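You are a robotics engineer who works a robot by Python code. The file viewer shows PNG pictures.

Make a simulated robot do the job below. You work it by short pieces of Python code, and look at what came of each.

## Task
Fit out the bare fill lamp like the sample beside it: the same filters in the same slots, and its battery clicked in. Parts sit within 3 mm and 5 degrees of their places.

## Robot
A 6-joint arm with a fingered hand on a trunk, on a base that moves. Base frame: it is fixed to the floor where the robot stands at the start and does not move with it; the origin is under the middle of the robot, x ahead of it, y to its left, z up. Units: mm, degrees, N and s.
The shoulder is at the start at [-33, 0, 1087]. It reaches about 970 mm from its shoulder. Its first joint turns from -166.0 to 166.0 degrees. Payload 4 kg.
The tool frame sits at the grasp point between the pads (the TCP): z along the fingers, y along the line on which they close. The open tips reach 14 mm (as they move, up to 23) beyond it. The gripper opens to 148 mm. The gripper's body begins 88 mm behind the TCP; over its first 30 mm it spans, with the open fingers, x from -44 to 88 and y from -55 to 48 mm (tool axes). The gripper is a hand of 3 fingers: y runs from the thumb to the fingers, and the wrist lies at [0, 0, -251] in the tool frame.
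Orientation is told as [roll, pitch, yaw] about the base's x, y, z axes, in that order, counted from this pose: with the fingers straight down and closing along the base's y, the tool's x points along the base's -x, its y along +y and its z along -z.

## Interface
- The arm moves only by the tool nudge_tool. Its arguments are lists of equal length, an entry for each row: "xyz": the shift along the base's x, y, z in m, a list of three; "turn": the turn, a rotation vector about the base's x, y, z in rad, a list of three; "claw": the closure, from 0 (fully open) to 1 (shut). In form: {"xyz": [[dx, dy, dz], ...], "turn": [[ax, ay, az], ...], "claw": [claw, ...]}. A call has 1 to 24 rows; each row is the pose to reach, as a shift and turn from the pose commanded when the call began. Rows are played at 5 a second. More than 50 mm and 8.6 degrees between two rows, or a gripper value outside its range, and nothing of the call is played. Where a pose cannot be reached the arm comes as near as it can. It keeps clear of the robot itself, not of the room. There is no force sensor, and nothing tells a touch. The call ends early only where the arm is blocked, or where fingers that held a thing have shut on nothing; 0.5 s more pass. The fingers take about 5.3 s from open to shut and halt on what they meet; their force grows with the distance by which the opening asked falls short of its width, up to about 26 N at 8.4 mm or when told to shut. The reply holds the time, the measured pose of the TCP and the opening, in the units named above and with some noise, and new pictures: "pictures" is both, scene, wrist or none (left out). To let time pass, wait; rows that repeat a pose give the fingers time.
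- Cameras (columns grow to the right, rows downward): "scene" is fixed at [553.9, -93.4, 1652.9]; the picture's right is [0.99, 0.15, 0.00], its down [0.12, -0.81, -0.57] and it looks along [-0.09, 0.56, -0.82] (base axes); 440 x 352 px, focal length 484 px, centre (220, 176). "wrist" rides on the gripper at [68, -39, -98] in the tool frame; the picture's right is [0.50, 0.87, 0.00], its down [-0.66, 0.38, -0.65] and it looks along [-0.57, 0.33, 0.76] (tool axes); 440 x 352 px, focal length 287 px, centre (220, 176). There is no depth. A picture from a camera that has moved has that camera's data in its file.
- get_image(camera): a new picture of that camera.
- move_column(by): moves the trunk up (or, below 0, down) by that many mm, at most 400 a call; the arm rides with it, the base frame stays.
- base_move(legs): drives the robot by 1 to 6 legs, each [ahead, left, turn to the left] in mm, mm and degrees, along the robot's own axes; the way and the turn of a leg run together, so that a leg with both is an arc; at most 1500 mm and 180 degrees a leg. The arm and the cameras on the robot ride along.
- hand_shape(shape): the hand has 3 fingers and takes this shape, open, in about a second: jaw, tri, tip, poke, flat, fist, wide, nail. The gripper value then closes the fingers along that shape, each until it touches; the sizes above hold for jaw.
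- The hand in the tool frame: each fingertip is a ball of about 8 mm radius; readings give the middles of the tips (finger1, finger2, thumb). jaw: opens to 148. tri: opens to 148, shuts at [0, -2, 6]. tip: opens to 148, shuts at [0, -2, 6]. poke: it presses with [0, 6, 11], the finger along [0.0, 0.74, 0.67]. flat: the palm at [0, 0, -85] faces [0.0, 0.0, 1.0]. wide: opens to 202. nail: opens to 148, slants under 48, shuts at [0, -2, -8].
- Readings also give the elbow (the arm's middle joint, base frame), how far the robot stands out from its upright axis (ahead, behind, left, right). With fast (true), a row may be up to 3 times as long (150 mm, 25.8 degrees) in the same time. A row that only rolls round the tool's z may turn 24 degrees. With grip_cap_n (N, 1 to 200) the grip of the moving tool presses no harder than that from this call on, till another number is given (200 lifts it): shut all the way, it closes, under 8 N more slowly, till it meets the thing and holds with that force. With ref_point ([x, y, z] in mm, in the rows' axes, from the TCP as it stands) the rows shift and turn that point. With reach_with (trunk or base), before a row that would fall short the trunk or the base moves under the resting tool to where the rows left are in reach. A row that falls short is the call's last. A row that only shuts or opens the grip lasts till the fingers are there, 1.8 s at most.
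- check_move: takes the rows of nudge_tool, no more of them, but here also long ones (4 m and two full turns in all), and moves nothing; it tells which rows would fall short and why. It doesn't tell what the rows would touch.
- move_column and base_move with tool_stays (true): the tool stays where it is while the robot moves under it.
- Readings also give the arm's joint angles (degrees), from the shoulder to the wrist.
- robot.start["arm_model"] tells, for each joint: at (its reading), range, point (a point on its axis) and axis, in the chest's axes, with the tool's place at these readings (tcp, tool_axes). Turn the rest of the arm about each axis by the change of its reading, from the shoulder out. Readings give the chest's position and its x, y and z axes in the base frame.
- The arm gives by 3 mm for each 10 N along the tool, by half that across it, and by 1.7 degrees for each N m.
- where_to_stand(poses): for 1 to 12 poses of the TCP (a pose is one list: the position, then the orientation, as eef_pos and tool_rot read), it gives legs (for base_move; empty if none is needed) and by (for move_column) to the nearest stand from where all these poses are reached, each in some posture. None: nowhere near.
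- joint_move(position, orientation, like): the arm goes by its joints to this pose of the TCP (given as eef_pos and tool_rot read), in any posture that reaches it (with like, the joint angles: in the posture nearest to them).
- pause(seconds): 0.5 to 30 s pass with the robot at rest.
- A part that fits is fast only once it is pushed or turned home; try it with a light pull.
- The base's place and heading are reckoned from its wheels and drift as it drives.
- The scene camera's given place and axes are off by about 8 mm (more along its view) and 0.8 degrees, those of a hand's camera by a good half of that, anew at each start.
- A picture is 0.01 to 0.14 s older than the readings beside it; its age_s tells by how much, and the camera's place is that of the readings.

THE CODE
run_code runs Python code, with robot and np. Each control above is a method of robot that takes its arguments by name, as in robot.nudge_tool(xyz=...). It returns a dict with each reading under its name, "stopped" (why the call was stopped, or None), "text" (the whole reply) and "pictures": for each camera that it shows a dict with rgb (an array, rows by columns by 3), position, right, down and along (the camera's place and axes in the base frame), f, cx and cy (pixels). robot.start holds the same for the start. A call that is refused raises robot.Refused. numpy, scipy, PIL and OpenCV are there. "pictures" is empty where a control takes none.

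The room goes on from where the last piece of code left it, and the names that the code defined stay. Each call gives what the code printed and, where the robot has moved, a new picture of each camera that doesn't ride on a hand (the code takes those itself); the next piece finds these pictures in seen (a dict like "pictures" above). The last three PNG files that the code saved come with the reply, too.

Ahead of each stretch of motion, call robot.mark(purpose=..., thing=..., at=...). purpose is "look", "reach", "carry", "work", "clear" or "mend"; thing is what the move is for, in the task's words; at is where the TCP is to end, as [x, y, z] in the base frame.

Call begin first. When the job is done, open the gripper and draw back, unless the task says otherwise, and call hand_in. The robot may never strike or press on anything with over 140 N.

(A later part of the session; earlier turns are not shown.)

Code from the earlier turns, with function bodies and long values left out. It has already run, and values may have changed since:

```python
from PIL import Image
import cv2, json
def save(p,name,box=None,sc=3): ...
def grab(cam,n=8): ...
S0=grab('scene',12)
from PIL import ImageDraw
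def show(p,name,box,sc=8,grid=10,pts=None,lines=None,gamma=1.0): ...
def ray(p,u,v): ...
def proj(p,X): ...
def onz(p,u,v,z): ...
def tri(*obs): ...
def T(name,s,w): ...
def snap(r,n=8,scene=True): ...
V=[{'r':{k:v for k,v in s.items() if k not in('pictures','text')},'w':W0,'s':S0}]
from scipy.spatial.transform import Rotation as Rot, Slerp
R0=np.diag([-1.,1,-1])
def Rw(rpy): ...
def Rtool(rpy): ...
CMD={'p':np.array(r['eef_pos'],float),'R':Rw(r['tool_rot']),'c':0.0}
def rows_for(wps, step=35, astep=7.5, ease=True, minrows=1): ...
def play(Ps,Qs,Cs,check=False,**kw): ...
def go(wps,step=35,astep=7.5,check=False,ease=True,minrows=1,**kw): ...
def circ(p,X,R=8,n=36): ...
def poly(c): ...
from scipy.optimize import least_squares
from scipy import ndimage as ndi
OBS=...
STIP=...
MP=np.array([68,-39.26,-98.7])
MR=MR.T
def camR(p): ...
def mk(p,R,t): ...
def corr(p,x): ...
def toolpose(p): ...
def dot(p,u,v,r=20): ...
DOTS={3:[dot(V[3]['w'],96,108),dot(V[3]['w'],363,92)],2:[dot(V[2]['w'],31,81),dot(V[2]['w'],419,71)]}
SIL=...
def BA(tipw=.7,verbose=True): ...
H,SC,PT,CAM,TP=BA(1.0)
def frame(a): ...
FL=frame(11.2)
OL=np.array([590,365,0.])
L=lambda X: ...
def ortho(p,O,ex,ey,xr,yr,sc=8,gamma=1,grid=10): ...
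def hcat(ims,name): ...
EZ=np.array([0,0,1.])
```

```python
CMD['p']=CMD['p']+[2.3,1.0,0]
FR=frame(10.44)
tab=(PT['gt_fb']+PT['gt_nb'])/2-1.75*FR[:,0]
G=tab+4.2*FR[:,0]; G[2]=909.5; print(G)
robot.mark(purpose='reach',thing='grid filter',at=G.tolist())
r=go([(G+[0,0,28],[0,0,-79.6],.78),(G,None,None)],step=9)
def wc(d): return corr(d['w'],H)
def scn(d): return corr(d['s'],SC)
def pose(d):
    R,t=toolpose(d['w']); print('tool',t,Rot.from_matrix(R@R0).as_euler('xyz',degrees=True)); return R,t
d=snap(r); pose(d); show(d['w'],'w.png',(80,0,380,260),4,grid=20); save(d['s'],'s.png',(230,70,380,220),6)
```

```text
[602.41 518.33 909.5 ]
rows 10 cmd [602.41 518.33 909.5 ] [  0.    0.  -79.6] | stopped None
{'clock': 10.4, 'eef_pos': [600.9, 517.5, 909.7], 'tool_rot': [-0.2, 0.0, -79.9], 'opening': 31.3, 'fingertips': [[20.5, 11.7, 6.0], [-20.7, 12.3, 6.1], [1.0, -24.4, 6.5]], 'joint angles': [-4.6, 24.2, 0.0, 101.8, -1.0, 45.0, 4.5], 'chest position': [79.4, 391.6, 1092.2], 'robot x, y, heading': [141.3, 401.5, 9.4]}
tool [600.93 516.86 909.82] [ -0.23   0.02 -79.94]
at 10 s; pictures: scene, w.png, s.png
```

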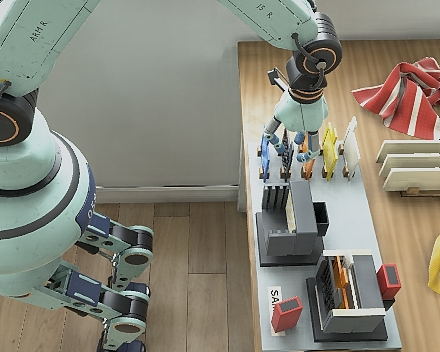

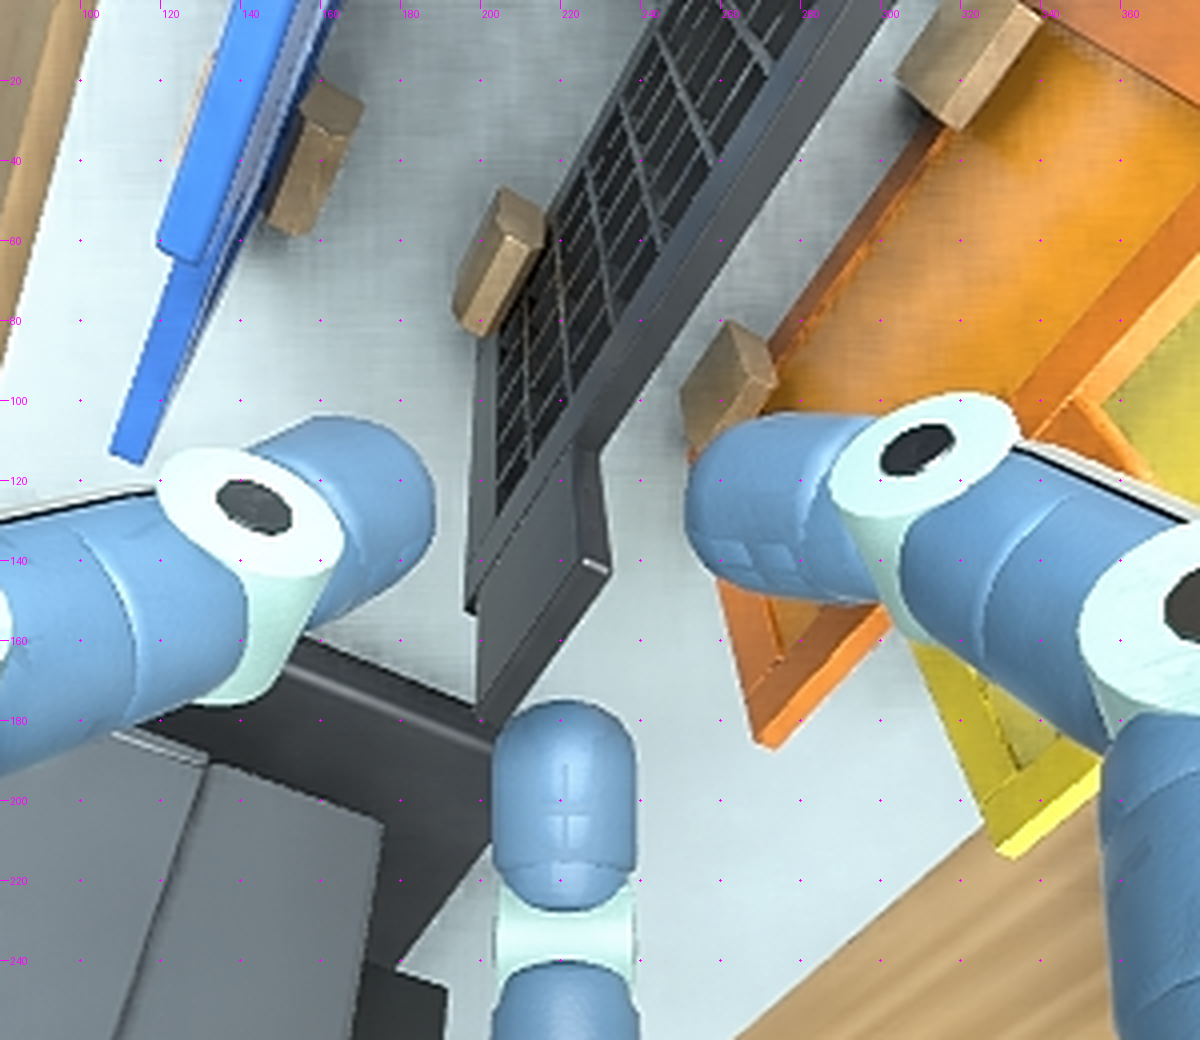

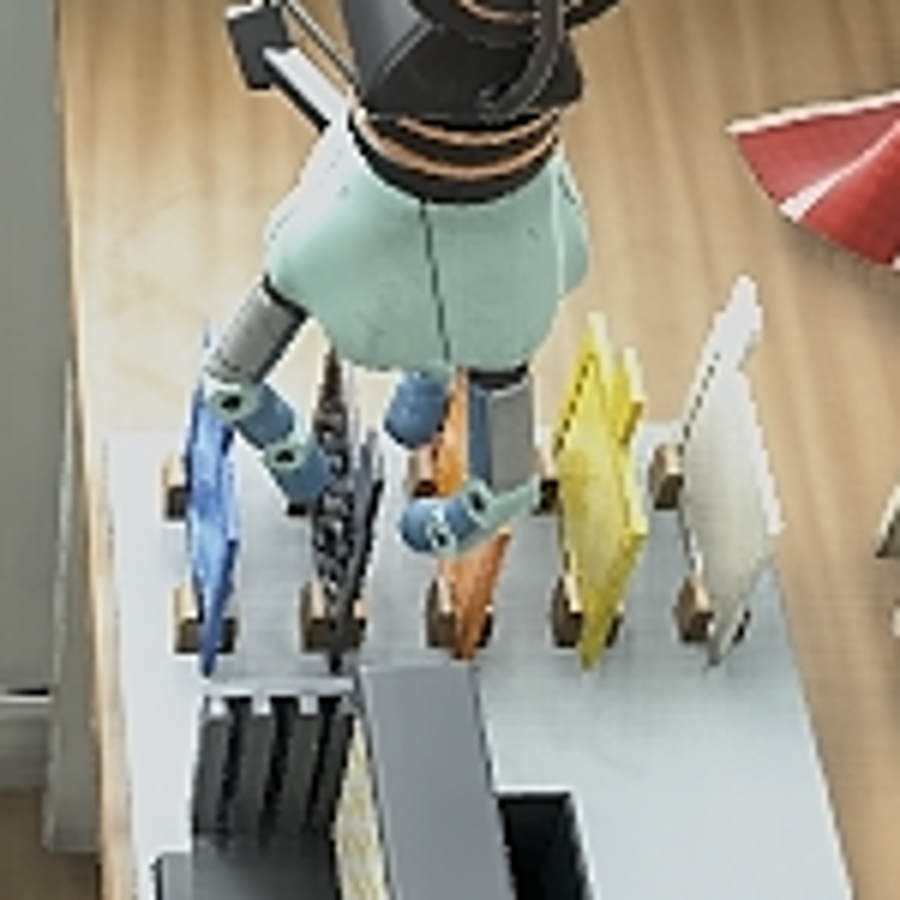

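```python
OBS[4]=dict(bl_nb=(114.8,116.3),bt_nb=(128,66.3),gt_fb=(233,143),or_nb=(273.3,187.3),ye_nb=(333.3,214.8))
STIP[4]=None; del STIP[4]
SIL[4]=[[(251,127)],[(221,175),(209,180),(233,180)],[(188.7,127)]]
H,SC,PT,CAM,TP=BA(1.0,False)
R,t=TP[4]
for n in('gt_fb','gt_nb'): print(n,R.T@(PT[n]-t))
print(PT['ot_fb'],PT['ot_nb'],PT['wt_fb'],PT['wh_nb'])
show(V[4]['w'],'w.png',(170,100,270,200),10,gamma=.6,pts=proj(CAM[4],np.array([PT['gt_fb'],PT['gt_nb']])))
```

```text
3 rms 0.14 {}
2 rms 0.18 {}
1 rms 0.19 {}
0 rms 0.27 {}
s rms 0.16 {}
4 rms 0.07 {}
stip 1 [ 0.33  0.39 -0.51  0.31 -0.25  0.14]
stip 2 [ 0.46 -0.31 -0.04 -0.7   0.13  0.15]
stip 3 [-0.05  0.16 -0.45 -0.09  0.89 -0.14]
sil 3 [ 0.27  0.87  0.32 -0.15 -0.69  0.89 -1.01 -0.43 -0.39]
sil 2 [0.6  0.21 0.69]
sil 4 [-0.34 -0.31 -0.12  0.02 -0.53]
h [-0.38  2.55  2.87  0.26  0.11 -0.11] [0.44 0.58 0.77 0.11 0.13 0.15]
sc [-1.57 -2.69 -1.3   0.38 -0.27 -0.53] [2.95 3.04 2.59 0.19 0.18 0.14]
e [ 7.94 -0.2 ]
{3: array([-0.48,  0.02,  0.34,  0.04, -0.  ,  0.01]), 2: array([-0.32,  0.01, -0.28, -0.05, -0.03, -0.04]), 1: array([-0.05,  0.36,  0.33,  0.  ,  0.  ,  0.01]), 0: array([ 1.16,  2.67, -2.07,  0.28, -0.3 ,  0.53]), 4: array([ 0.32, -0.25, -0.21,  0.  ,  0.02,  0.01])}
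body_nf [619.14 315.07 933.28] [0.77 0.87 1.  ]
gt_fb [597.56 529.1  913.97] [0.57 0.5  1.1 ]
gt_nb [602.05 506.04 913.67] [0.6  0.54 1.17]
mat_ff [503.73 597.55 807.93] [0.81 0.79 1.73]
gt_fb [12.17 -1.36 -4.14]
gt_nb [-11.33  -0.97  -3.86]
[635.01 569.15 914.93] [640.63 545.76 913.55] [719.19 617.9  913.52] [735.3  526.15 889.77]
at 10 s; pictures: w.png
```

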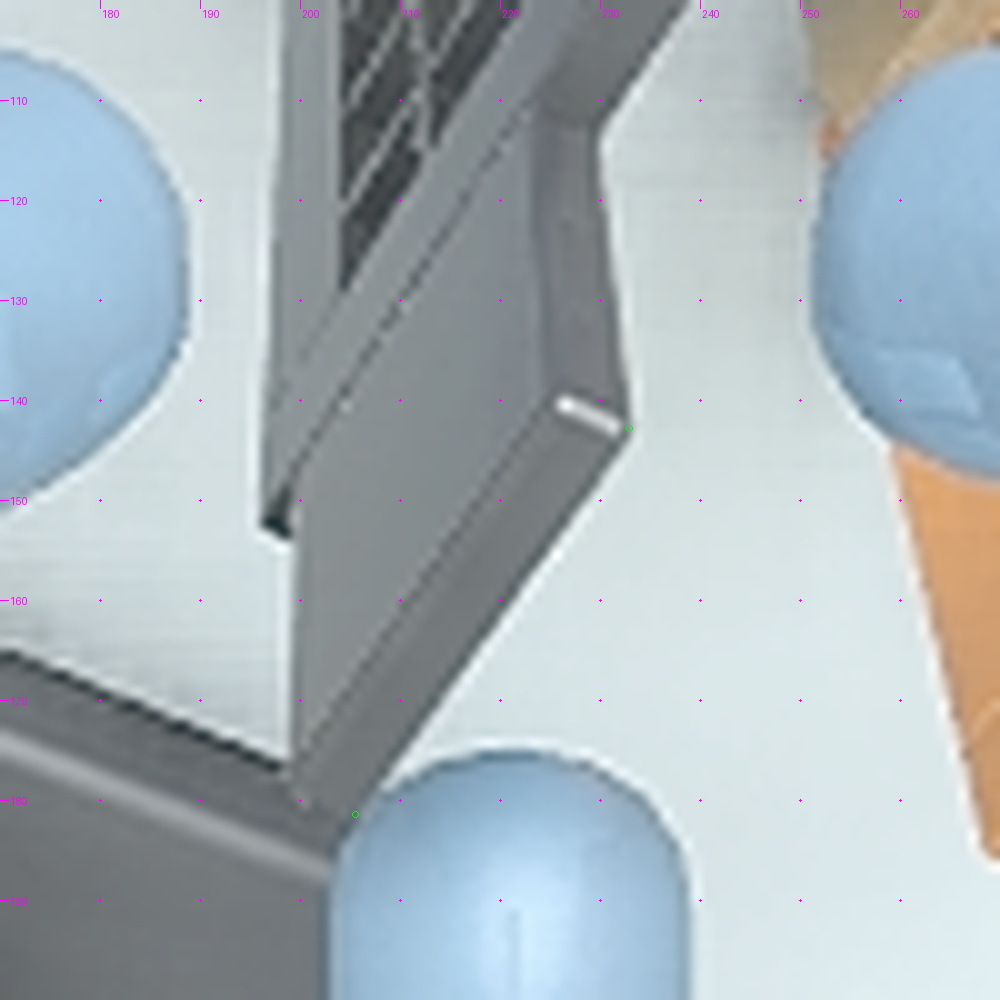

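```python
p=CMD['p']+FR@[.7,.4,0]
r=play([p,p,p],[CMD['R']]*3,[.85,1,1],grip_cap_n=15)
d=snap(r); pose(d); show(d['w'],'w.png',(80,0,380,260),4,grid=20); save(d['s'],'s.png',(230,70,380,220),6)
```

```text
rows 3 cmd [603.02 518.85 909.5 ] [  0.    0.  -79.6] | stopped None
{'clock': 12.7, 'eef_pos': [600.9, 517.5, 909.5], 'tool_rot': [-0.3, 0.0, -79.9], 'opening': 1.8, 'fingertips': [[6.4, 4.6, 5.5], [-6.1, 4.7, 6.0], [0.2, -10.4, 6.0]], 'joint angles': [-4.6, 24.3, 0.0, 101.6, -1.0, 45.2, 4.5], 'chest position': [79.3, 391.6, 1092.2], 'robot x, y, heading': [141.3, 401.5, 9.4]}
tool [600.57 517.35 908.48] [ -0.26   0.03 -79.85]
at 13 s; pictures: scene, w.png, s.png
```

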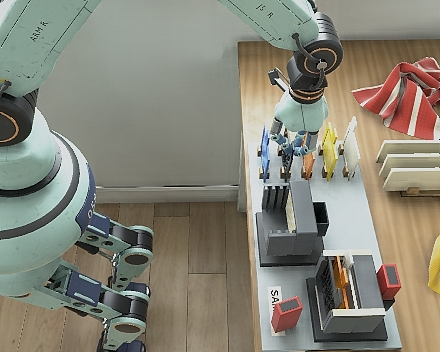

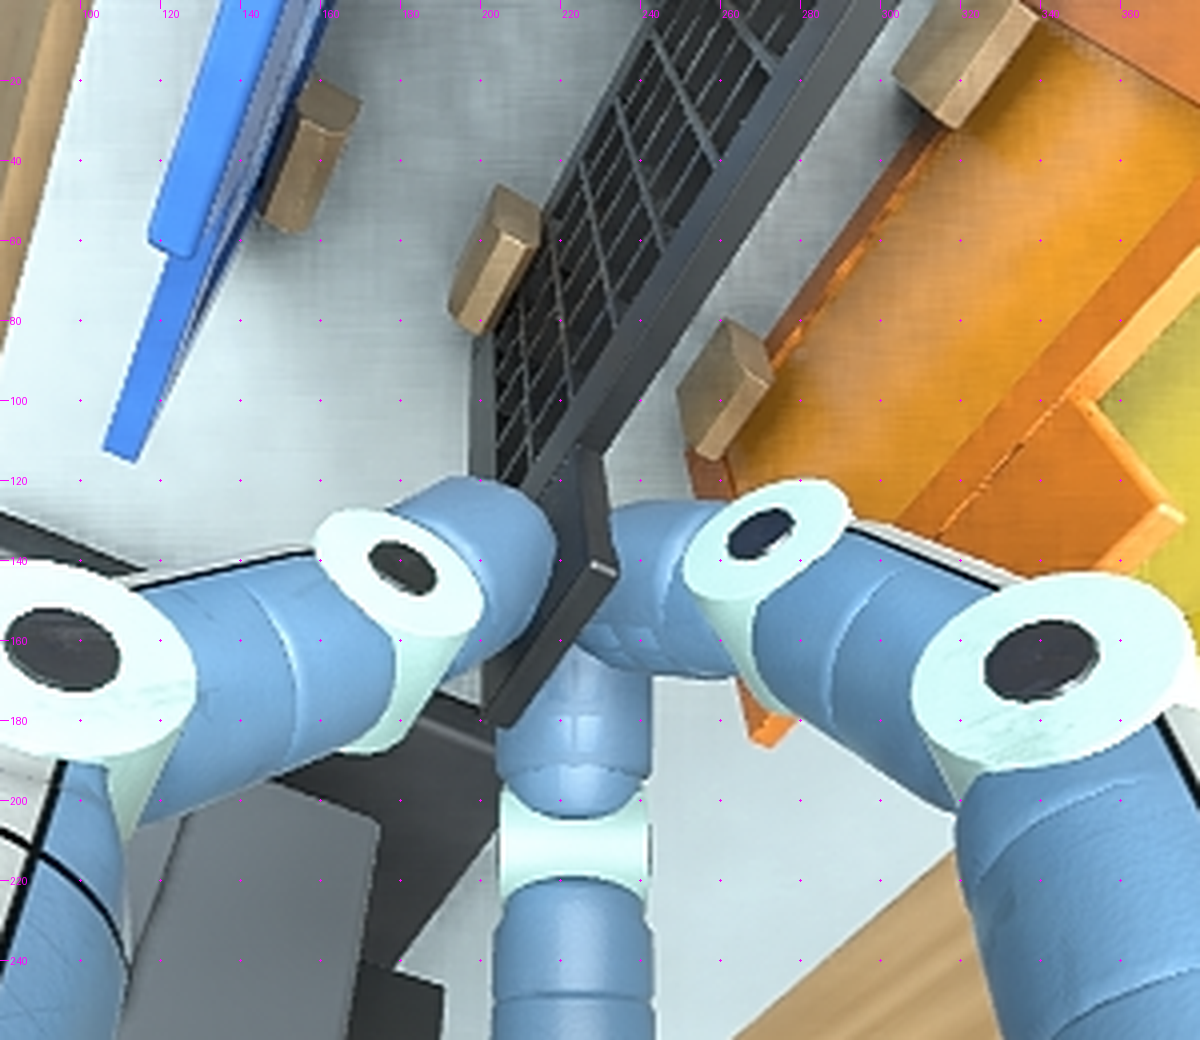

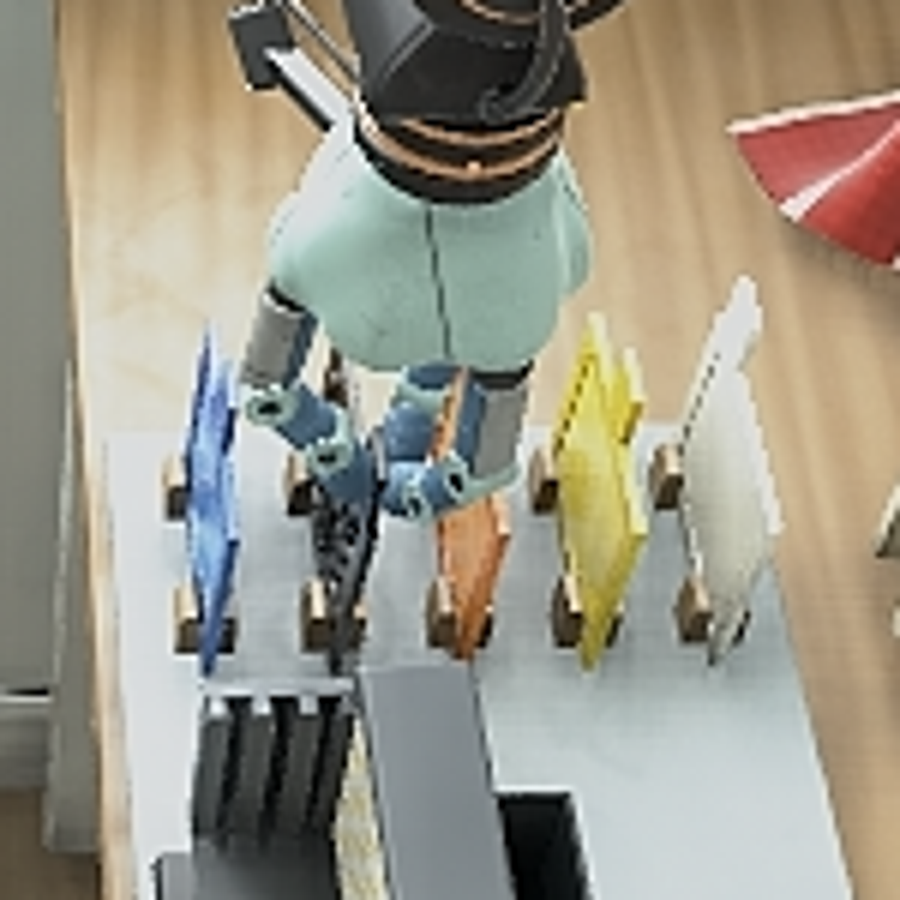

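```python
def W(x,y,z): return OL+FL@np.array([x,y,z])
YL=11.2-90
hv=W(-17.9+2.9,-1.85-32.4,1036)
robot.mark(purpose='carry',thing='grid filter',at=[hv[0],hv[1],954.5])
p0=np.array([601.5,517.8,909.5])
a=rows_for([(p0+[0,0,30],None,None)],step=10)
sv=dict(CMD); CMD.update(p=a[0][-1])
b=rows_for([(p0+[0,0,85],None,None),(p0+[0,-20,125],None,None),(p0+[0,-60,143],[0,0,YL],None),(hv+[2,35,16],None,None),(hv+[0,8,9],None,None),(hv,None,None)],step=30)
CMD.update(sv)
def cat(*rs): return np.concatenate([x[0] for x in rs]),Rot.concatenate([x[1] for x in rs]),np.concatenate([x[2] for x in rs])
r=play(*cat(a,b))
d=snap(r); pose(d); show(d['w'],'w.png',(80,0,380,260),4,grid=20,gamma=.8); show(d['s'],'s.png',(235,140,335,260),9)
```

```text
rows 16 cmd [ 581.94  328.49 1036.  ] [  0.    0.  -78.8] | stopped stopped in row 13: the held thing left the tool; the commanded pose is now the measured one
{'clock': 15.5, 'eef_pos': [592.4, 416.1, 1055.1], 'tool_rot': [0.3, 0.2, -78.9], 'opening': 0.1, 'fingertips': [[6.2, 2.6, 5.6], [-6.6, 2.7, 5.8], [0.0, -8.0, 5.7]], 'joint angles': [7.9, 10.0, 0.0, 97.9, 1.8, 62.7, -10.4], 'chest position': [79.3, 391.2, 1092.2], 'robot x, y, heading': [141.3, 401.5, 9.4]}
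clock: 15.5
eef_pos: [592.4, 416.1, 1055.1]
tool_rot: [0.3, 0.2, -78.9]
opening: 0.1
shape: jaw
fingertips: [[6.2, 2.6, 5.6], [-6.6, 2.7, 5.8], [0.0, -8.0, 5.7]]
joint angles: [7.9, 10.0, 0.0, 97.9, 1.8, 62.7, -10.4]
elbow: [266.2, 409.7, 1429.3]
joints allow a turn about the tool's z of: [180.0, -160.0]
trunk travel left (down, up): [-240.0, 77.0]
robot x, y, heading: [141.3, 401.5, 9.4]
stands out: [497.0, 297.0, 332.0, 260.0]
chest position: [79.3, 391.2, 1092.2]
chest axes: [[0.9739, 0.1605, -0.1607], [-0.1626, 0.9867, 0.0003], [0.1587, 0.0258, 0.987]]
stopped in row 13: the held thing left the tool; the commanded pose is now the measured one
tool [ 591.65  416.31 1055.38] [  0.21   0.31 -78.92]
at 16 s; pictures: scene, w.png, s.png
```

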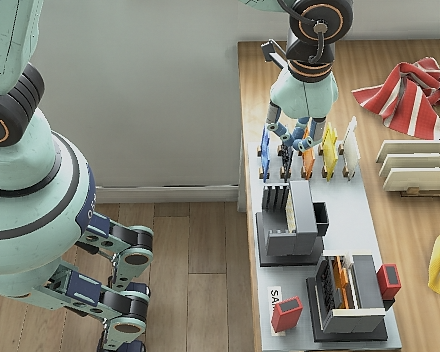

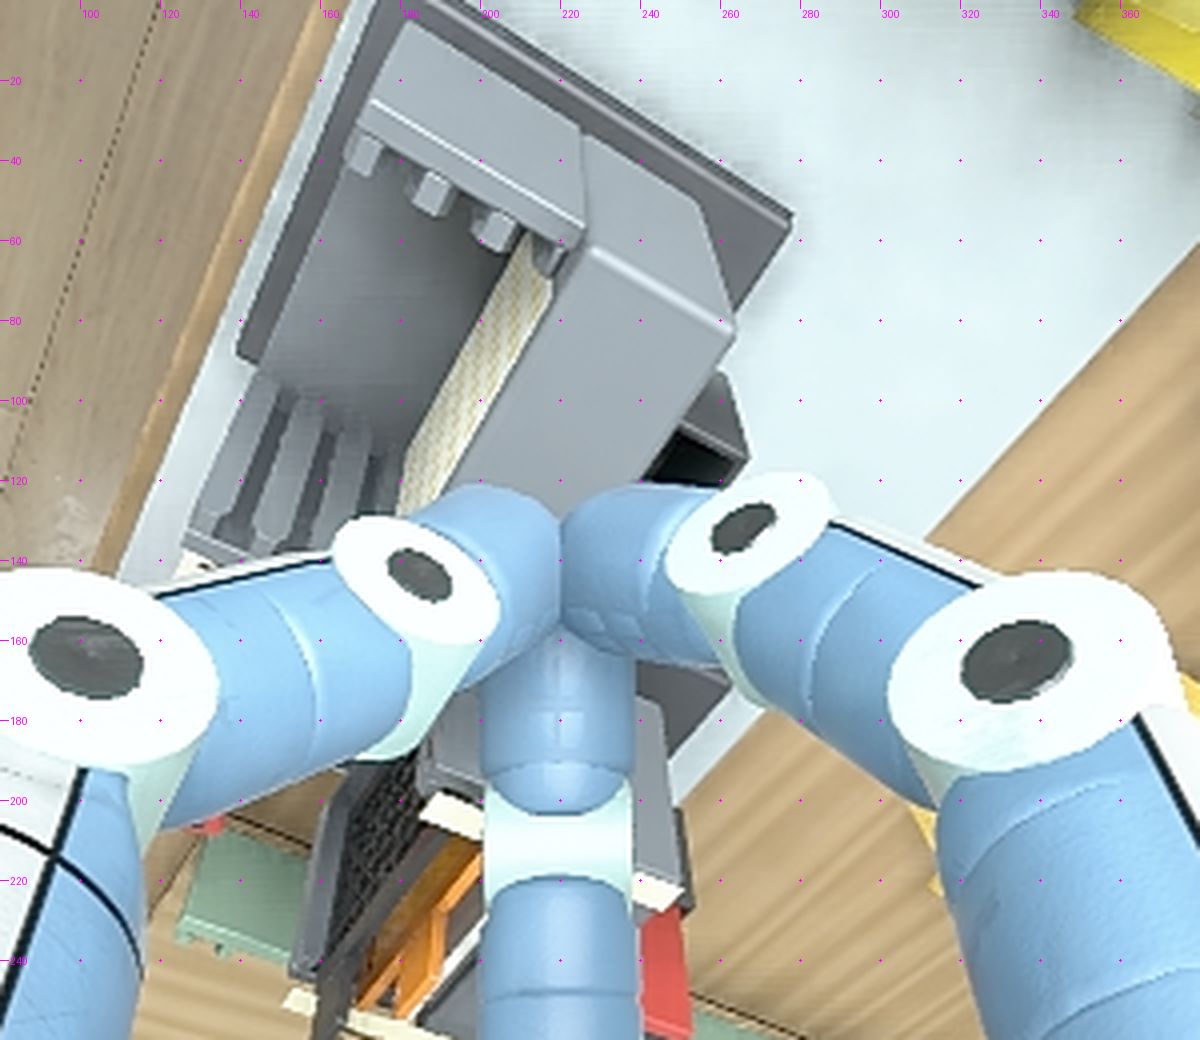

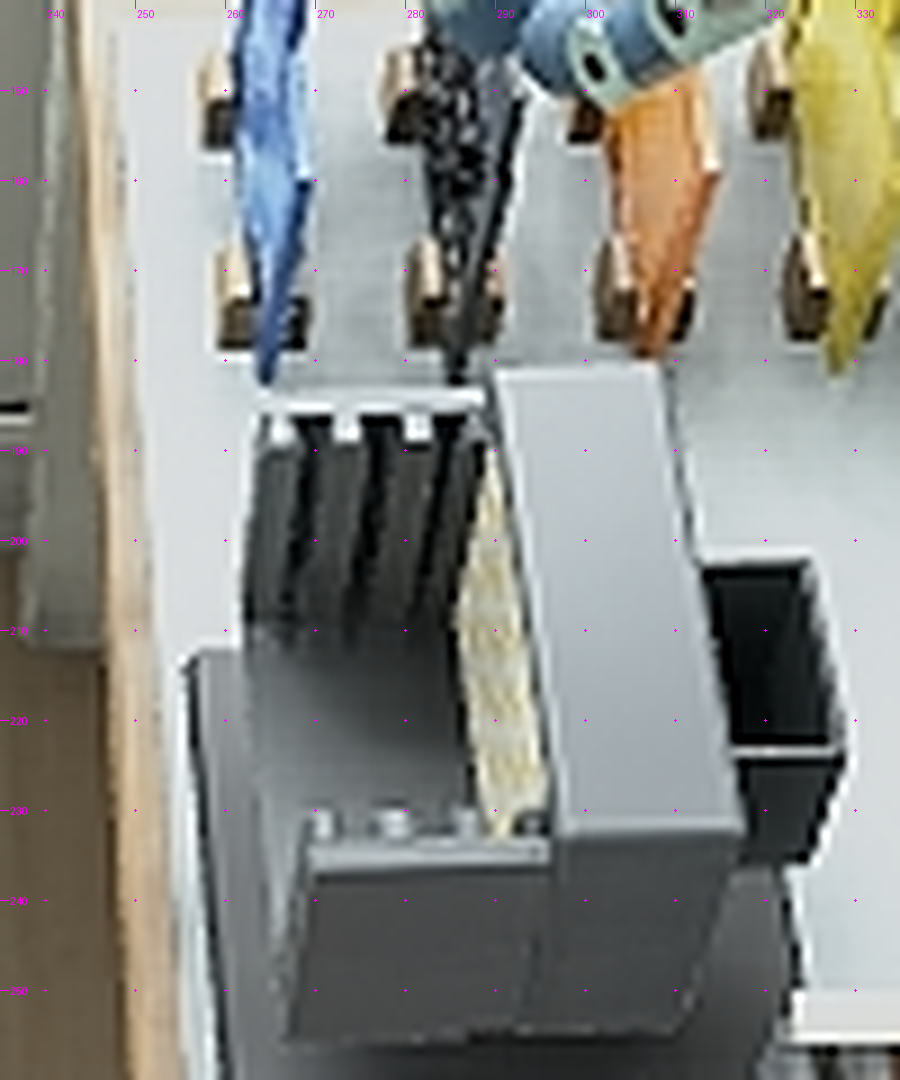

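```python
CMD.update(p=np.array([592.0,416.2,1055.2]),R=Rw([.25,.25,-78.9]))
def crop(p,box,sc): 
    im=Image.fromarray(p['rgb']).crop(box); return im.resize((im.width*sc,im.height*sc),Image.LANCZOS)
hcat([crop(V[k]['s'],(272,120,302,190),12) for k in(3,4,5,6)],'a.png')
OR_=np.array([598.3,517.4,0])
hcat([ortho(wc(V[k]),OR_+EZ*822,FR[:,0],FR[:,1],(-65,20),(-30,40),7,.8) for k in(3,4)],'b.png')
hcat([crop(V[k]['w'],(170,90,270,200),7) for k in(4,5)],'c.png')
```

```text
at 16 s; pictures: a.png, b.png, c.png
```

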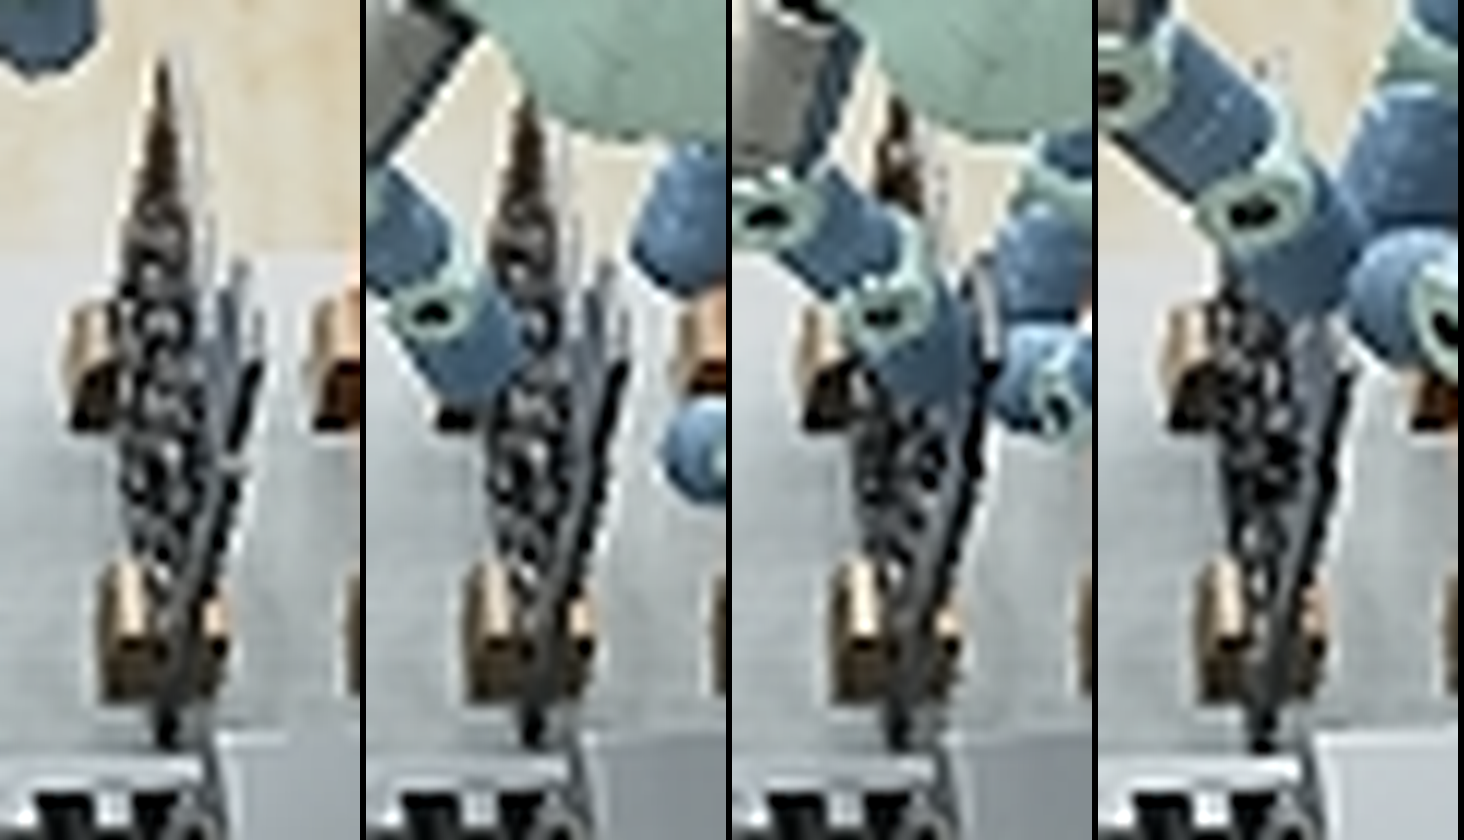

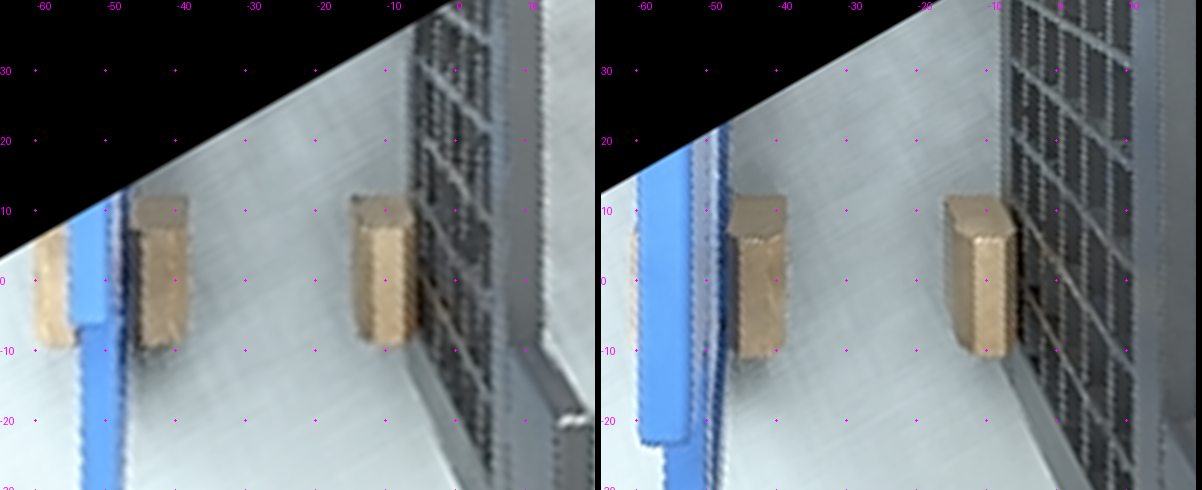

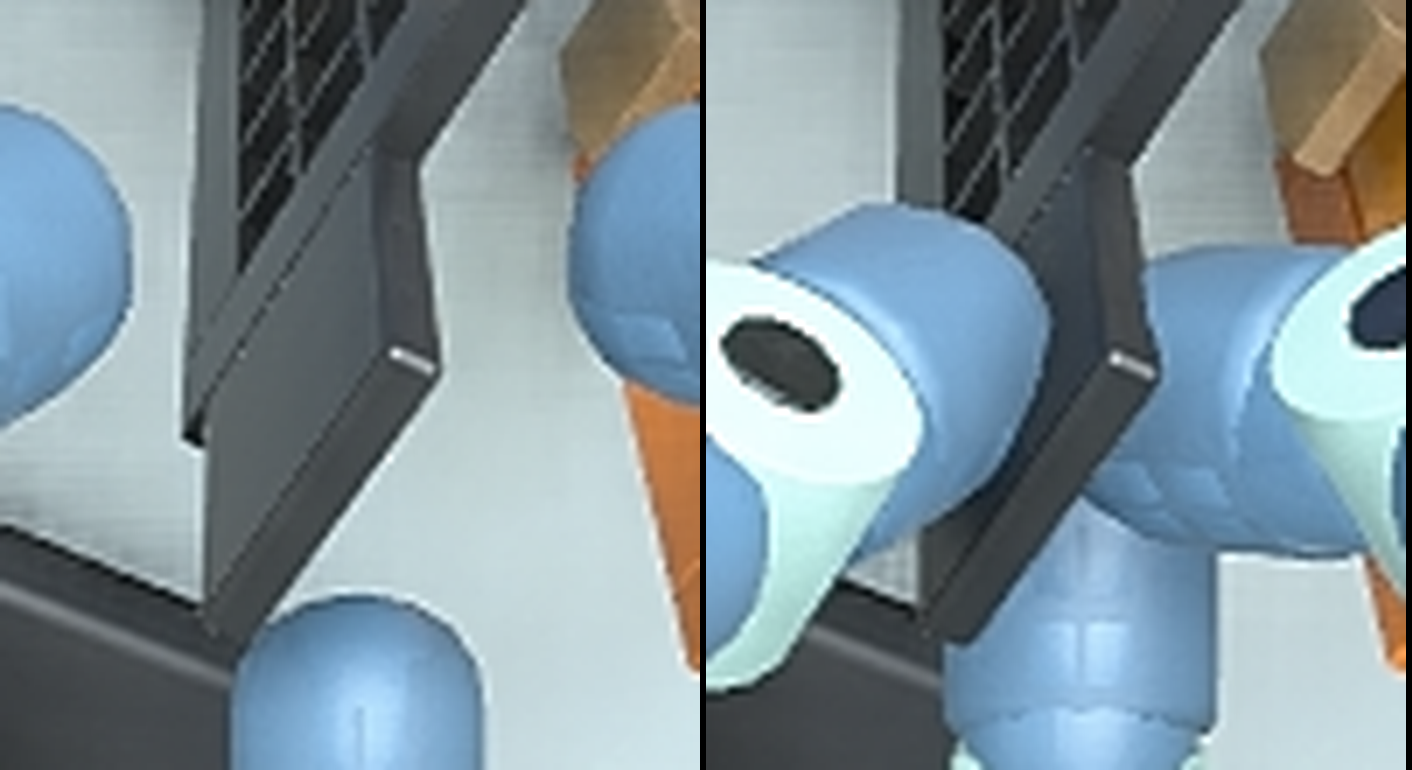

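```python
G=OR_+FR@[0,-.3,909.0]
robot.mark(purpose='mend',thing='grid filter',at=G.tolist())
def seq(*segs):
    sv=dict(CMD); out=[]
    for wps,kw in segs:
        x=rows_for(wps,**kw); out.append(x); CMD.update(p=x[0][-1],R=x[1][len(x[0])-1],c=x[2][-1])
    CMD.update(sv); return cat(*out)
r=play(*seq(([(G+[0,-15,85],[0,0,-79.5],.8),(G+[0,0,30],None,.78)],dict(step=30)),([(G,None,None)],dict(step=12))))
d=snap(r); pose(d); show(d['w'],'w.png',(80,0,380,260),4,grid=20); show(d['w'],'a.png',(170,100,270,200),10,gamma=.6)
```

```text
rows 11 cmd [598.35 517.1  909.  ] [  0.    0.  -79.5] | stopped None
{'clock': 18.1, 'eef_pos': [597.8, 517.6, 909.2], 'tool_rot': [0.0, 0.0, -79.4], 'opening': 33.1, 'fingertips': [[20.9, 11.9, 6.5], [-21.0, 11.8, 6.4], [0.7, -24.8, 6.3]], 'joint angles': [-4.6, 23.8, 0.0, 102.7, -1.0, 44.1, 4.0], 'chest position': [79.3, 391.6, 1092.2], 'robot x, y, heading': [141.3, 401.5, 9.4]}
tool [598.52 515.87 908.26] [ -0.01   0.03 -79.36]
at 18 s; pictures: scene, w.png, a.png
```

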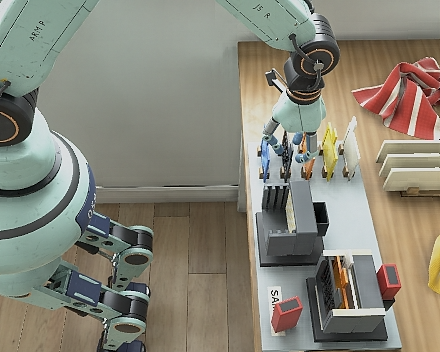

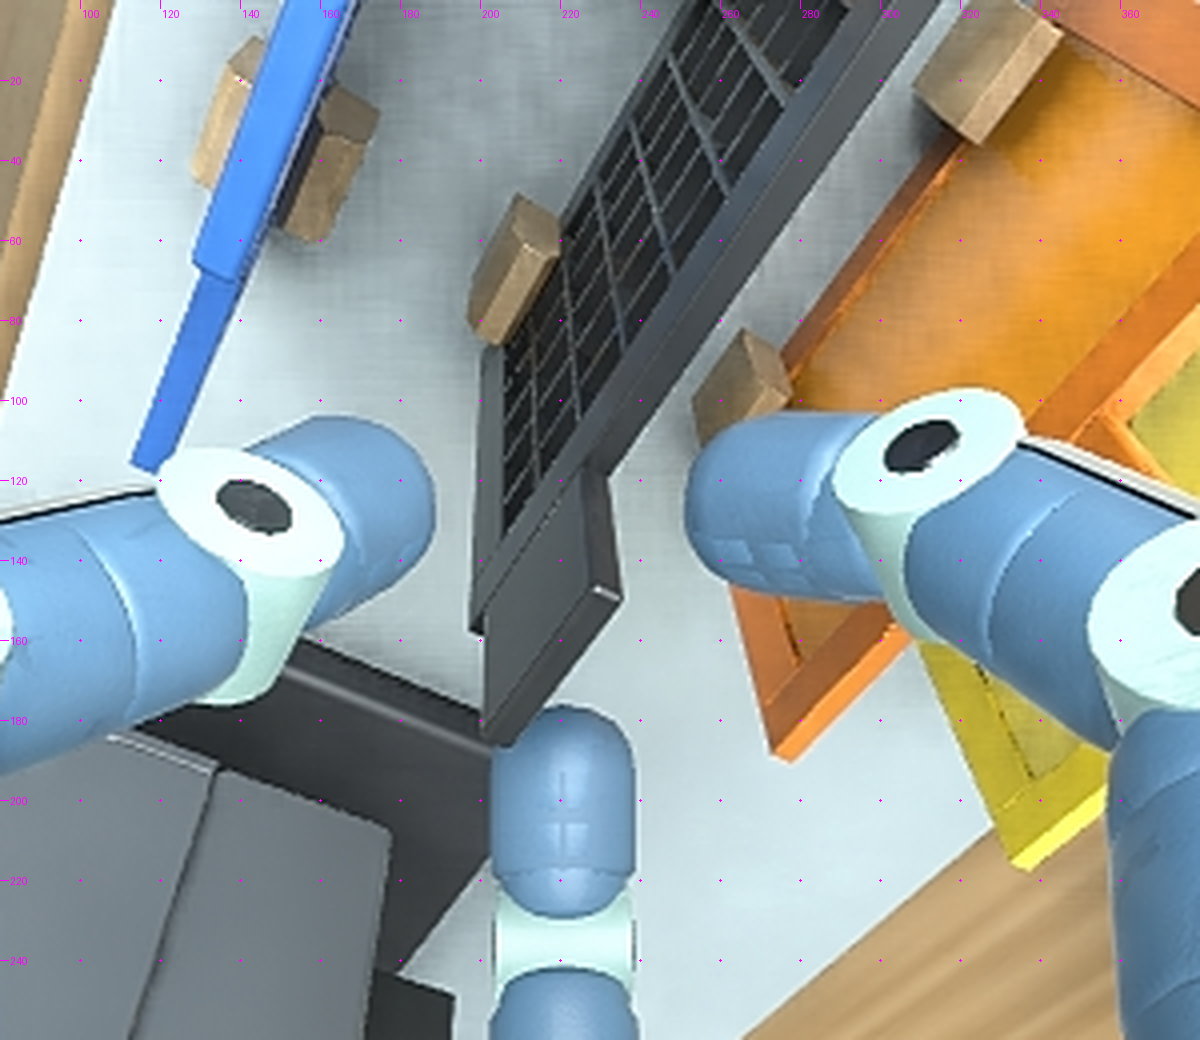

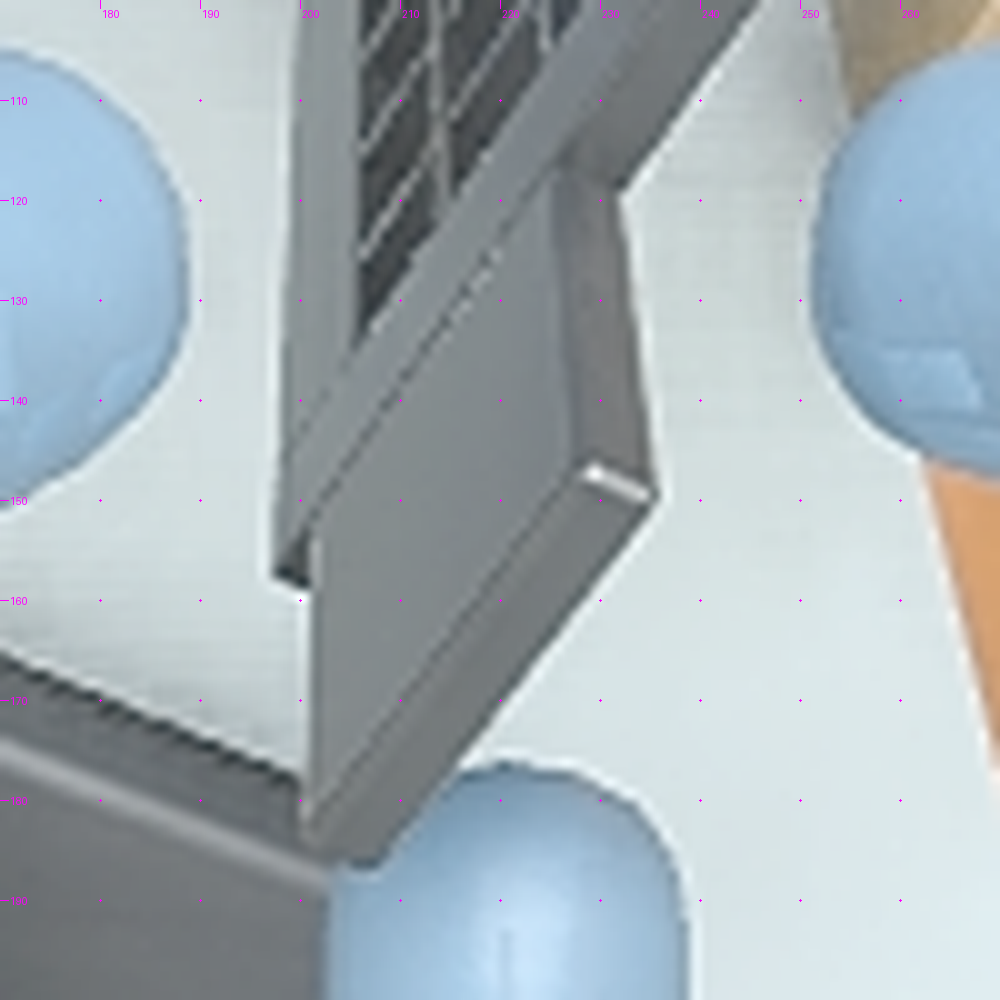

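```python
OBS[7]=dict(bt_nb=(137.3,70.5),or_nb=(277.5,191),ye_nb=(337,218))
OBS[6]=dict(base_fb=(278.3,53.3),pk_fb=(267.5,114),pkb_fb=(261,92.7),r1b=(172.3,44.5),r2f=(184.7,51.3),r2b=(189.3,54),r3f=(201,60.5),r3b=(205.3,63.3))
for n,a,b in [('r1b',(69.7,182),(59,124)),('r2f',(83,186),(65.7,131.7)),('r2b',(89.5,188.8),(68.7,135.7)),('r3f',(101,192.7),(75,143)),('r3b',(107.3,195.3),(78.3,147))]:
    OBS[3][n]=a;OBS[2][n]=b
H,SC,PT,CAM,TP=BA(1.0,False)
def tcam():
    return corr(mk(dict(f=287.3,cx=220.,cy=176.),MR,MP),H)
print(TP[7][1],TP[4][1])
print(onz(tcam(),236,150,TP[7][1][2]-913.8),onz(tcam(),207,187.5,TP[7][1][2]-913.8),onz(tcam(),228.3,146.3,TP[7][1][2]-913.8))
for n in('r1b','r2f','r2b','r3f','r3b','pk_fb','pk_nb','base_fb','base_ff'): print(n,L(PT[n]))
hcat([ortho(CAM[k],OL+EZ*925,FL[:,0],FL[:,1],(-30,35),(-65,65),7,.8) for k in(3,6,'s')],'a.png')
```

```text
3 rms 0.2 {}
2 rms 0.18 {}
1 rms 0.2 {}
0 rms 0.27 {}
s rms 0.15 {}
4 rms 0.09 {}
7 rms 0.11 {}
6 rms 0.4 {'pkb_fb': [0.9, 0.5], 'r3f': [-0.9, -0.3]}
stip 1 [ 0.23  0.39 -0.49  0.21 -0.22  0.08]
stip 2 [ 0.41 -0.27  0.03 -0.69  0.11  0.21]
stip 3 [-0.03  0.19 -0.37 -0.03  0.89 -0.07]
sil 3 [ 0.37  0.91  0.46 -0.18 -0.56  0.72 -1.09 -0.46 -0.49]
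sil 2 [0.72 0.22 0.67]
sil 4 [-0.23 -0.32 -0.02 -0.12 -0.66]
h [-0.6   2.46  3.06  0.23  0.14  0.01] [0.42 0.57 0.75 0.1  0.12 0.12]
sc [-2.04 -1.84  0.32  0.46 -0.25 -0.47] [2.77 3.   2.37 0.19 0.17 0.13]
e [ 7.97 -0.27]
{3: array([-0.57, -0.03,  0.46,  0.09, -0.02, -0.01]), 2: array([-0.37, -0.08, -0.1 , -0.03, -0.04, -0.04]), 1: array([-0.16,  0.43,  0.37, -0.01, -0.02,  0.  ]), 0: array([ 1.92,  2.56, -1.49,  0.29, -0.31,  0.51]), 4: array([ 0.31, -0.28, -0.15,  0.01,  0.02,  0.  ]), 7: array([ 0.  , -0.4 , -0.23,  0.02,  0.01,  0.  ]), 6: array([ 0.01,  0.51, -0.18, -0.07,  0.03,  0.02])}
body_nf [618.62 315.44 933.03] [0.63 0.8  0.98]
gt_fb [597.32 529.09 914.12] [0.54 0.48 1.08]
gt_nb [601.8  506.07 913.77] [0.57 0.51 1.16]
mat_ff [503.7  597.7  808.41] [0.78 0.76 1.69]
[598.21 516.24 908.15] [600.99 517.34 909.74]
[10.67  0.71 -5.65] [-12.72   0.41  -5.65] [10.66 -2.82 -5.65]
r1b [-22.98  40.09 924.68]
r2f [-13.34  39.88 924.02]
r2b [ -8.83  39.91 924.39]
r3f [  0.36  40.06 924.6 ]
r3b [  4.99  40.16 924.98]
pk_fb [ 82.09  21.34 906.4 ]
pk_nb [ 82.   -24.47 906.38]
base_fb [ 88.11  55.48 812.01]
base_ff [-36.92  55.05 812.13]
at 18 s; pictures: a.png
```

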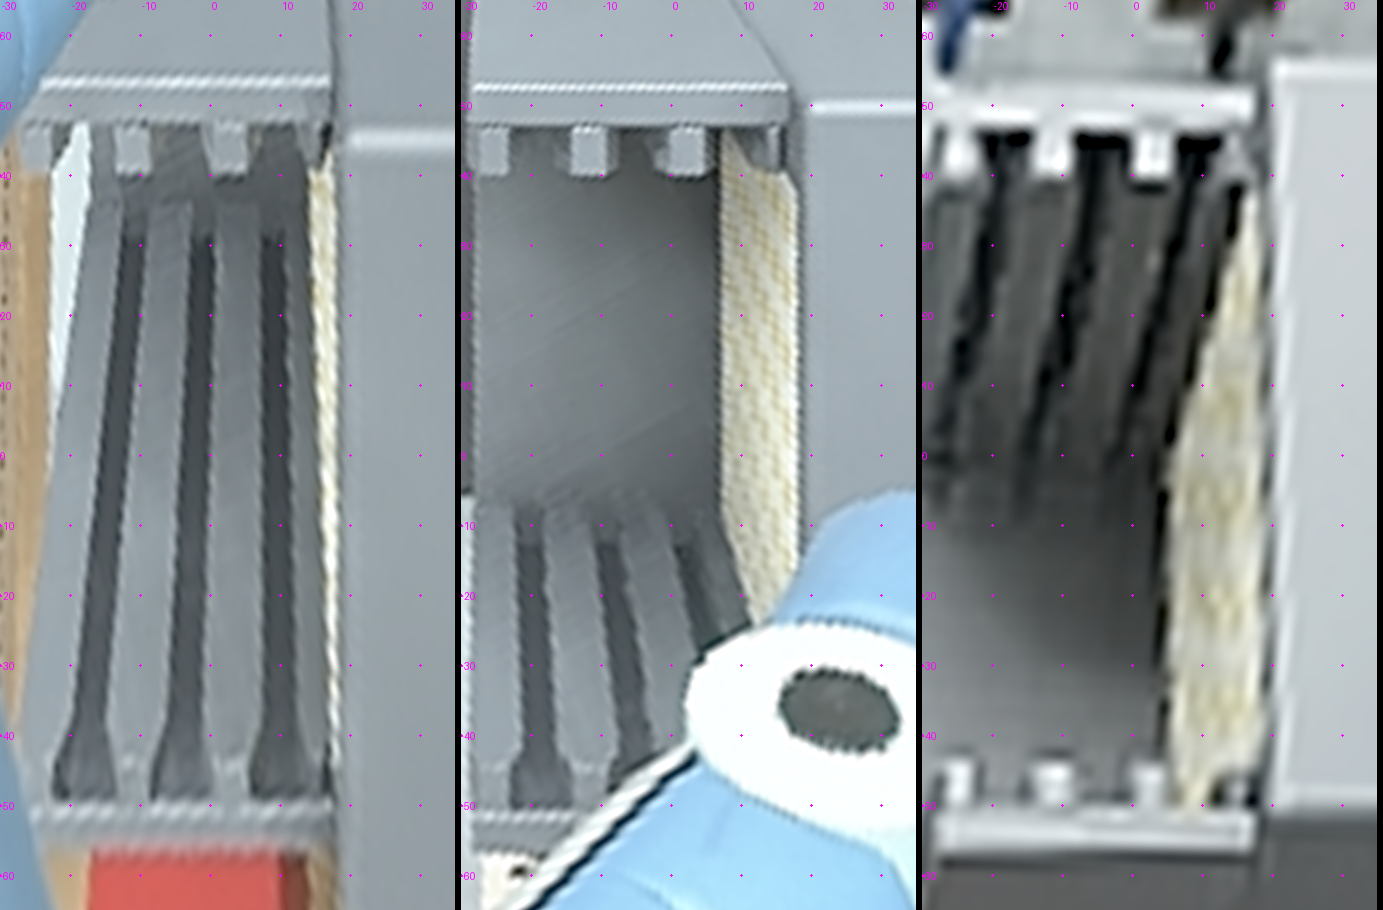

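```python
p=CMD['p'].copy()
r=play([p,p,p],[CMD['R']]*3,[.85,1,1],grip_cap_n=200)
d=snap(r); pose(d); 
robot.mark(purpose='carry',thing='grid filter',at=[hv[0],hv[1],953.5])
r=go([(p+[0,0,8],None,None)],step=4,ease=False)
d=snap(r); pose(d)
hcat([crop(V[k]['w'],(170,0,290,200),5) for k in(-2,-1)],'c.png')
hcat([crop(V[k]['s'],(262,110,312,190),10) for k in(-3,-2,-1)],'a.png')
```

```text
rows 3 cmd [598.35 517.1  909.  ] [  0.    0.  -79.5] | stopped None
{'clock': 20.1, 'eef_pos': [597.7, 517.6, 909.0], 'tool_rot': [0.0, 0.0, -79.4], 'opening': 7.1, 'fingertips': [[4.6, 4.5, 2.4], [-5.0, 5.0, 3.6], [0.2, -9.5, 4.3]], 'joint angles': [-4.6, 23.9, 0.0, 102.7, -1.0, 44.2, 4.0], 'chest position': [79.3, 391.6, 1092.2], 'robot x, y, heading': [141.3, 401.5, 9.4]}
tool [598.43 515.85 908.02] [ -0.06   0.03 -79.36]
rows 2 cmd [598.35 517.1  917.  ] [  0.    0.  -79.5] | stopped None
{'clock': 21.0, 'eef_pos': [599.4, 517.1, 916.0], 'tool_rot': [0.0, 0.0, -79.4], 'opening': 7.0, 'fingertips': [[4.6, 4.5, 2.4], [-5.0, 5.0, 3.6], [0.2, -9.5, 4.3]], 'joint angles': [-4.6, 23.2, 0.0, 102.3, -1.0, 45.3, 4.0], 'chest position': [79.3, 391.6, 1092.2], 'robot x, y, heading': [141.3, 401.5, 9.4]}
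tool [598.36 516.91 916.51] [ -0.04   0.05 -79.46]
at 21 s; pictures: scene, c.png, a.png
```

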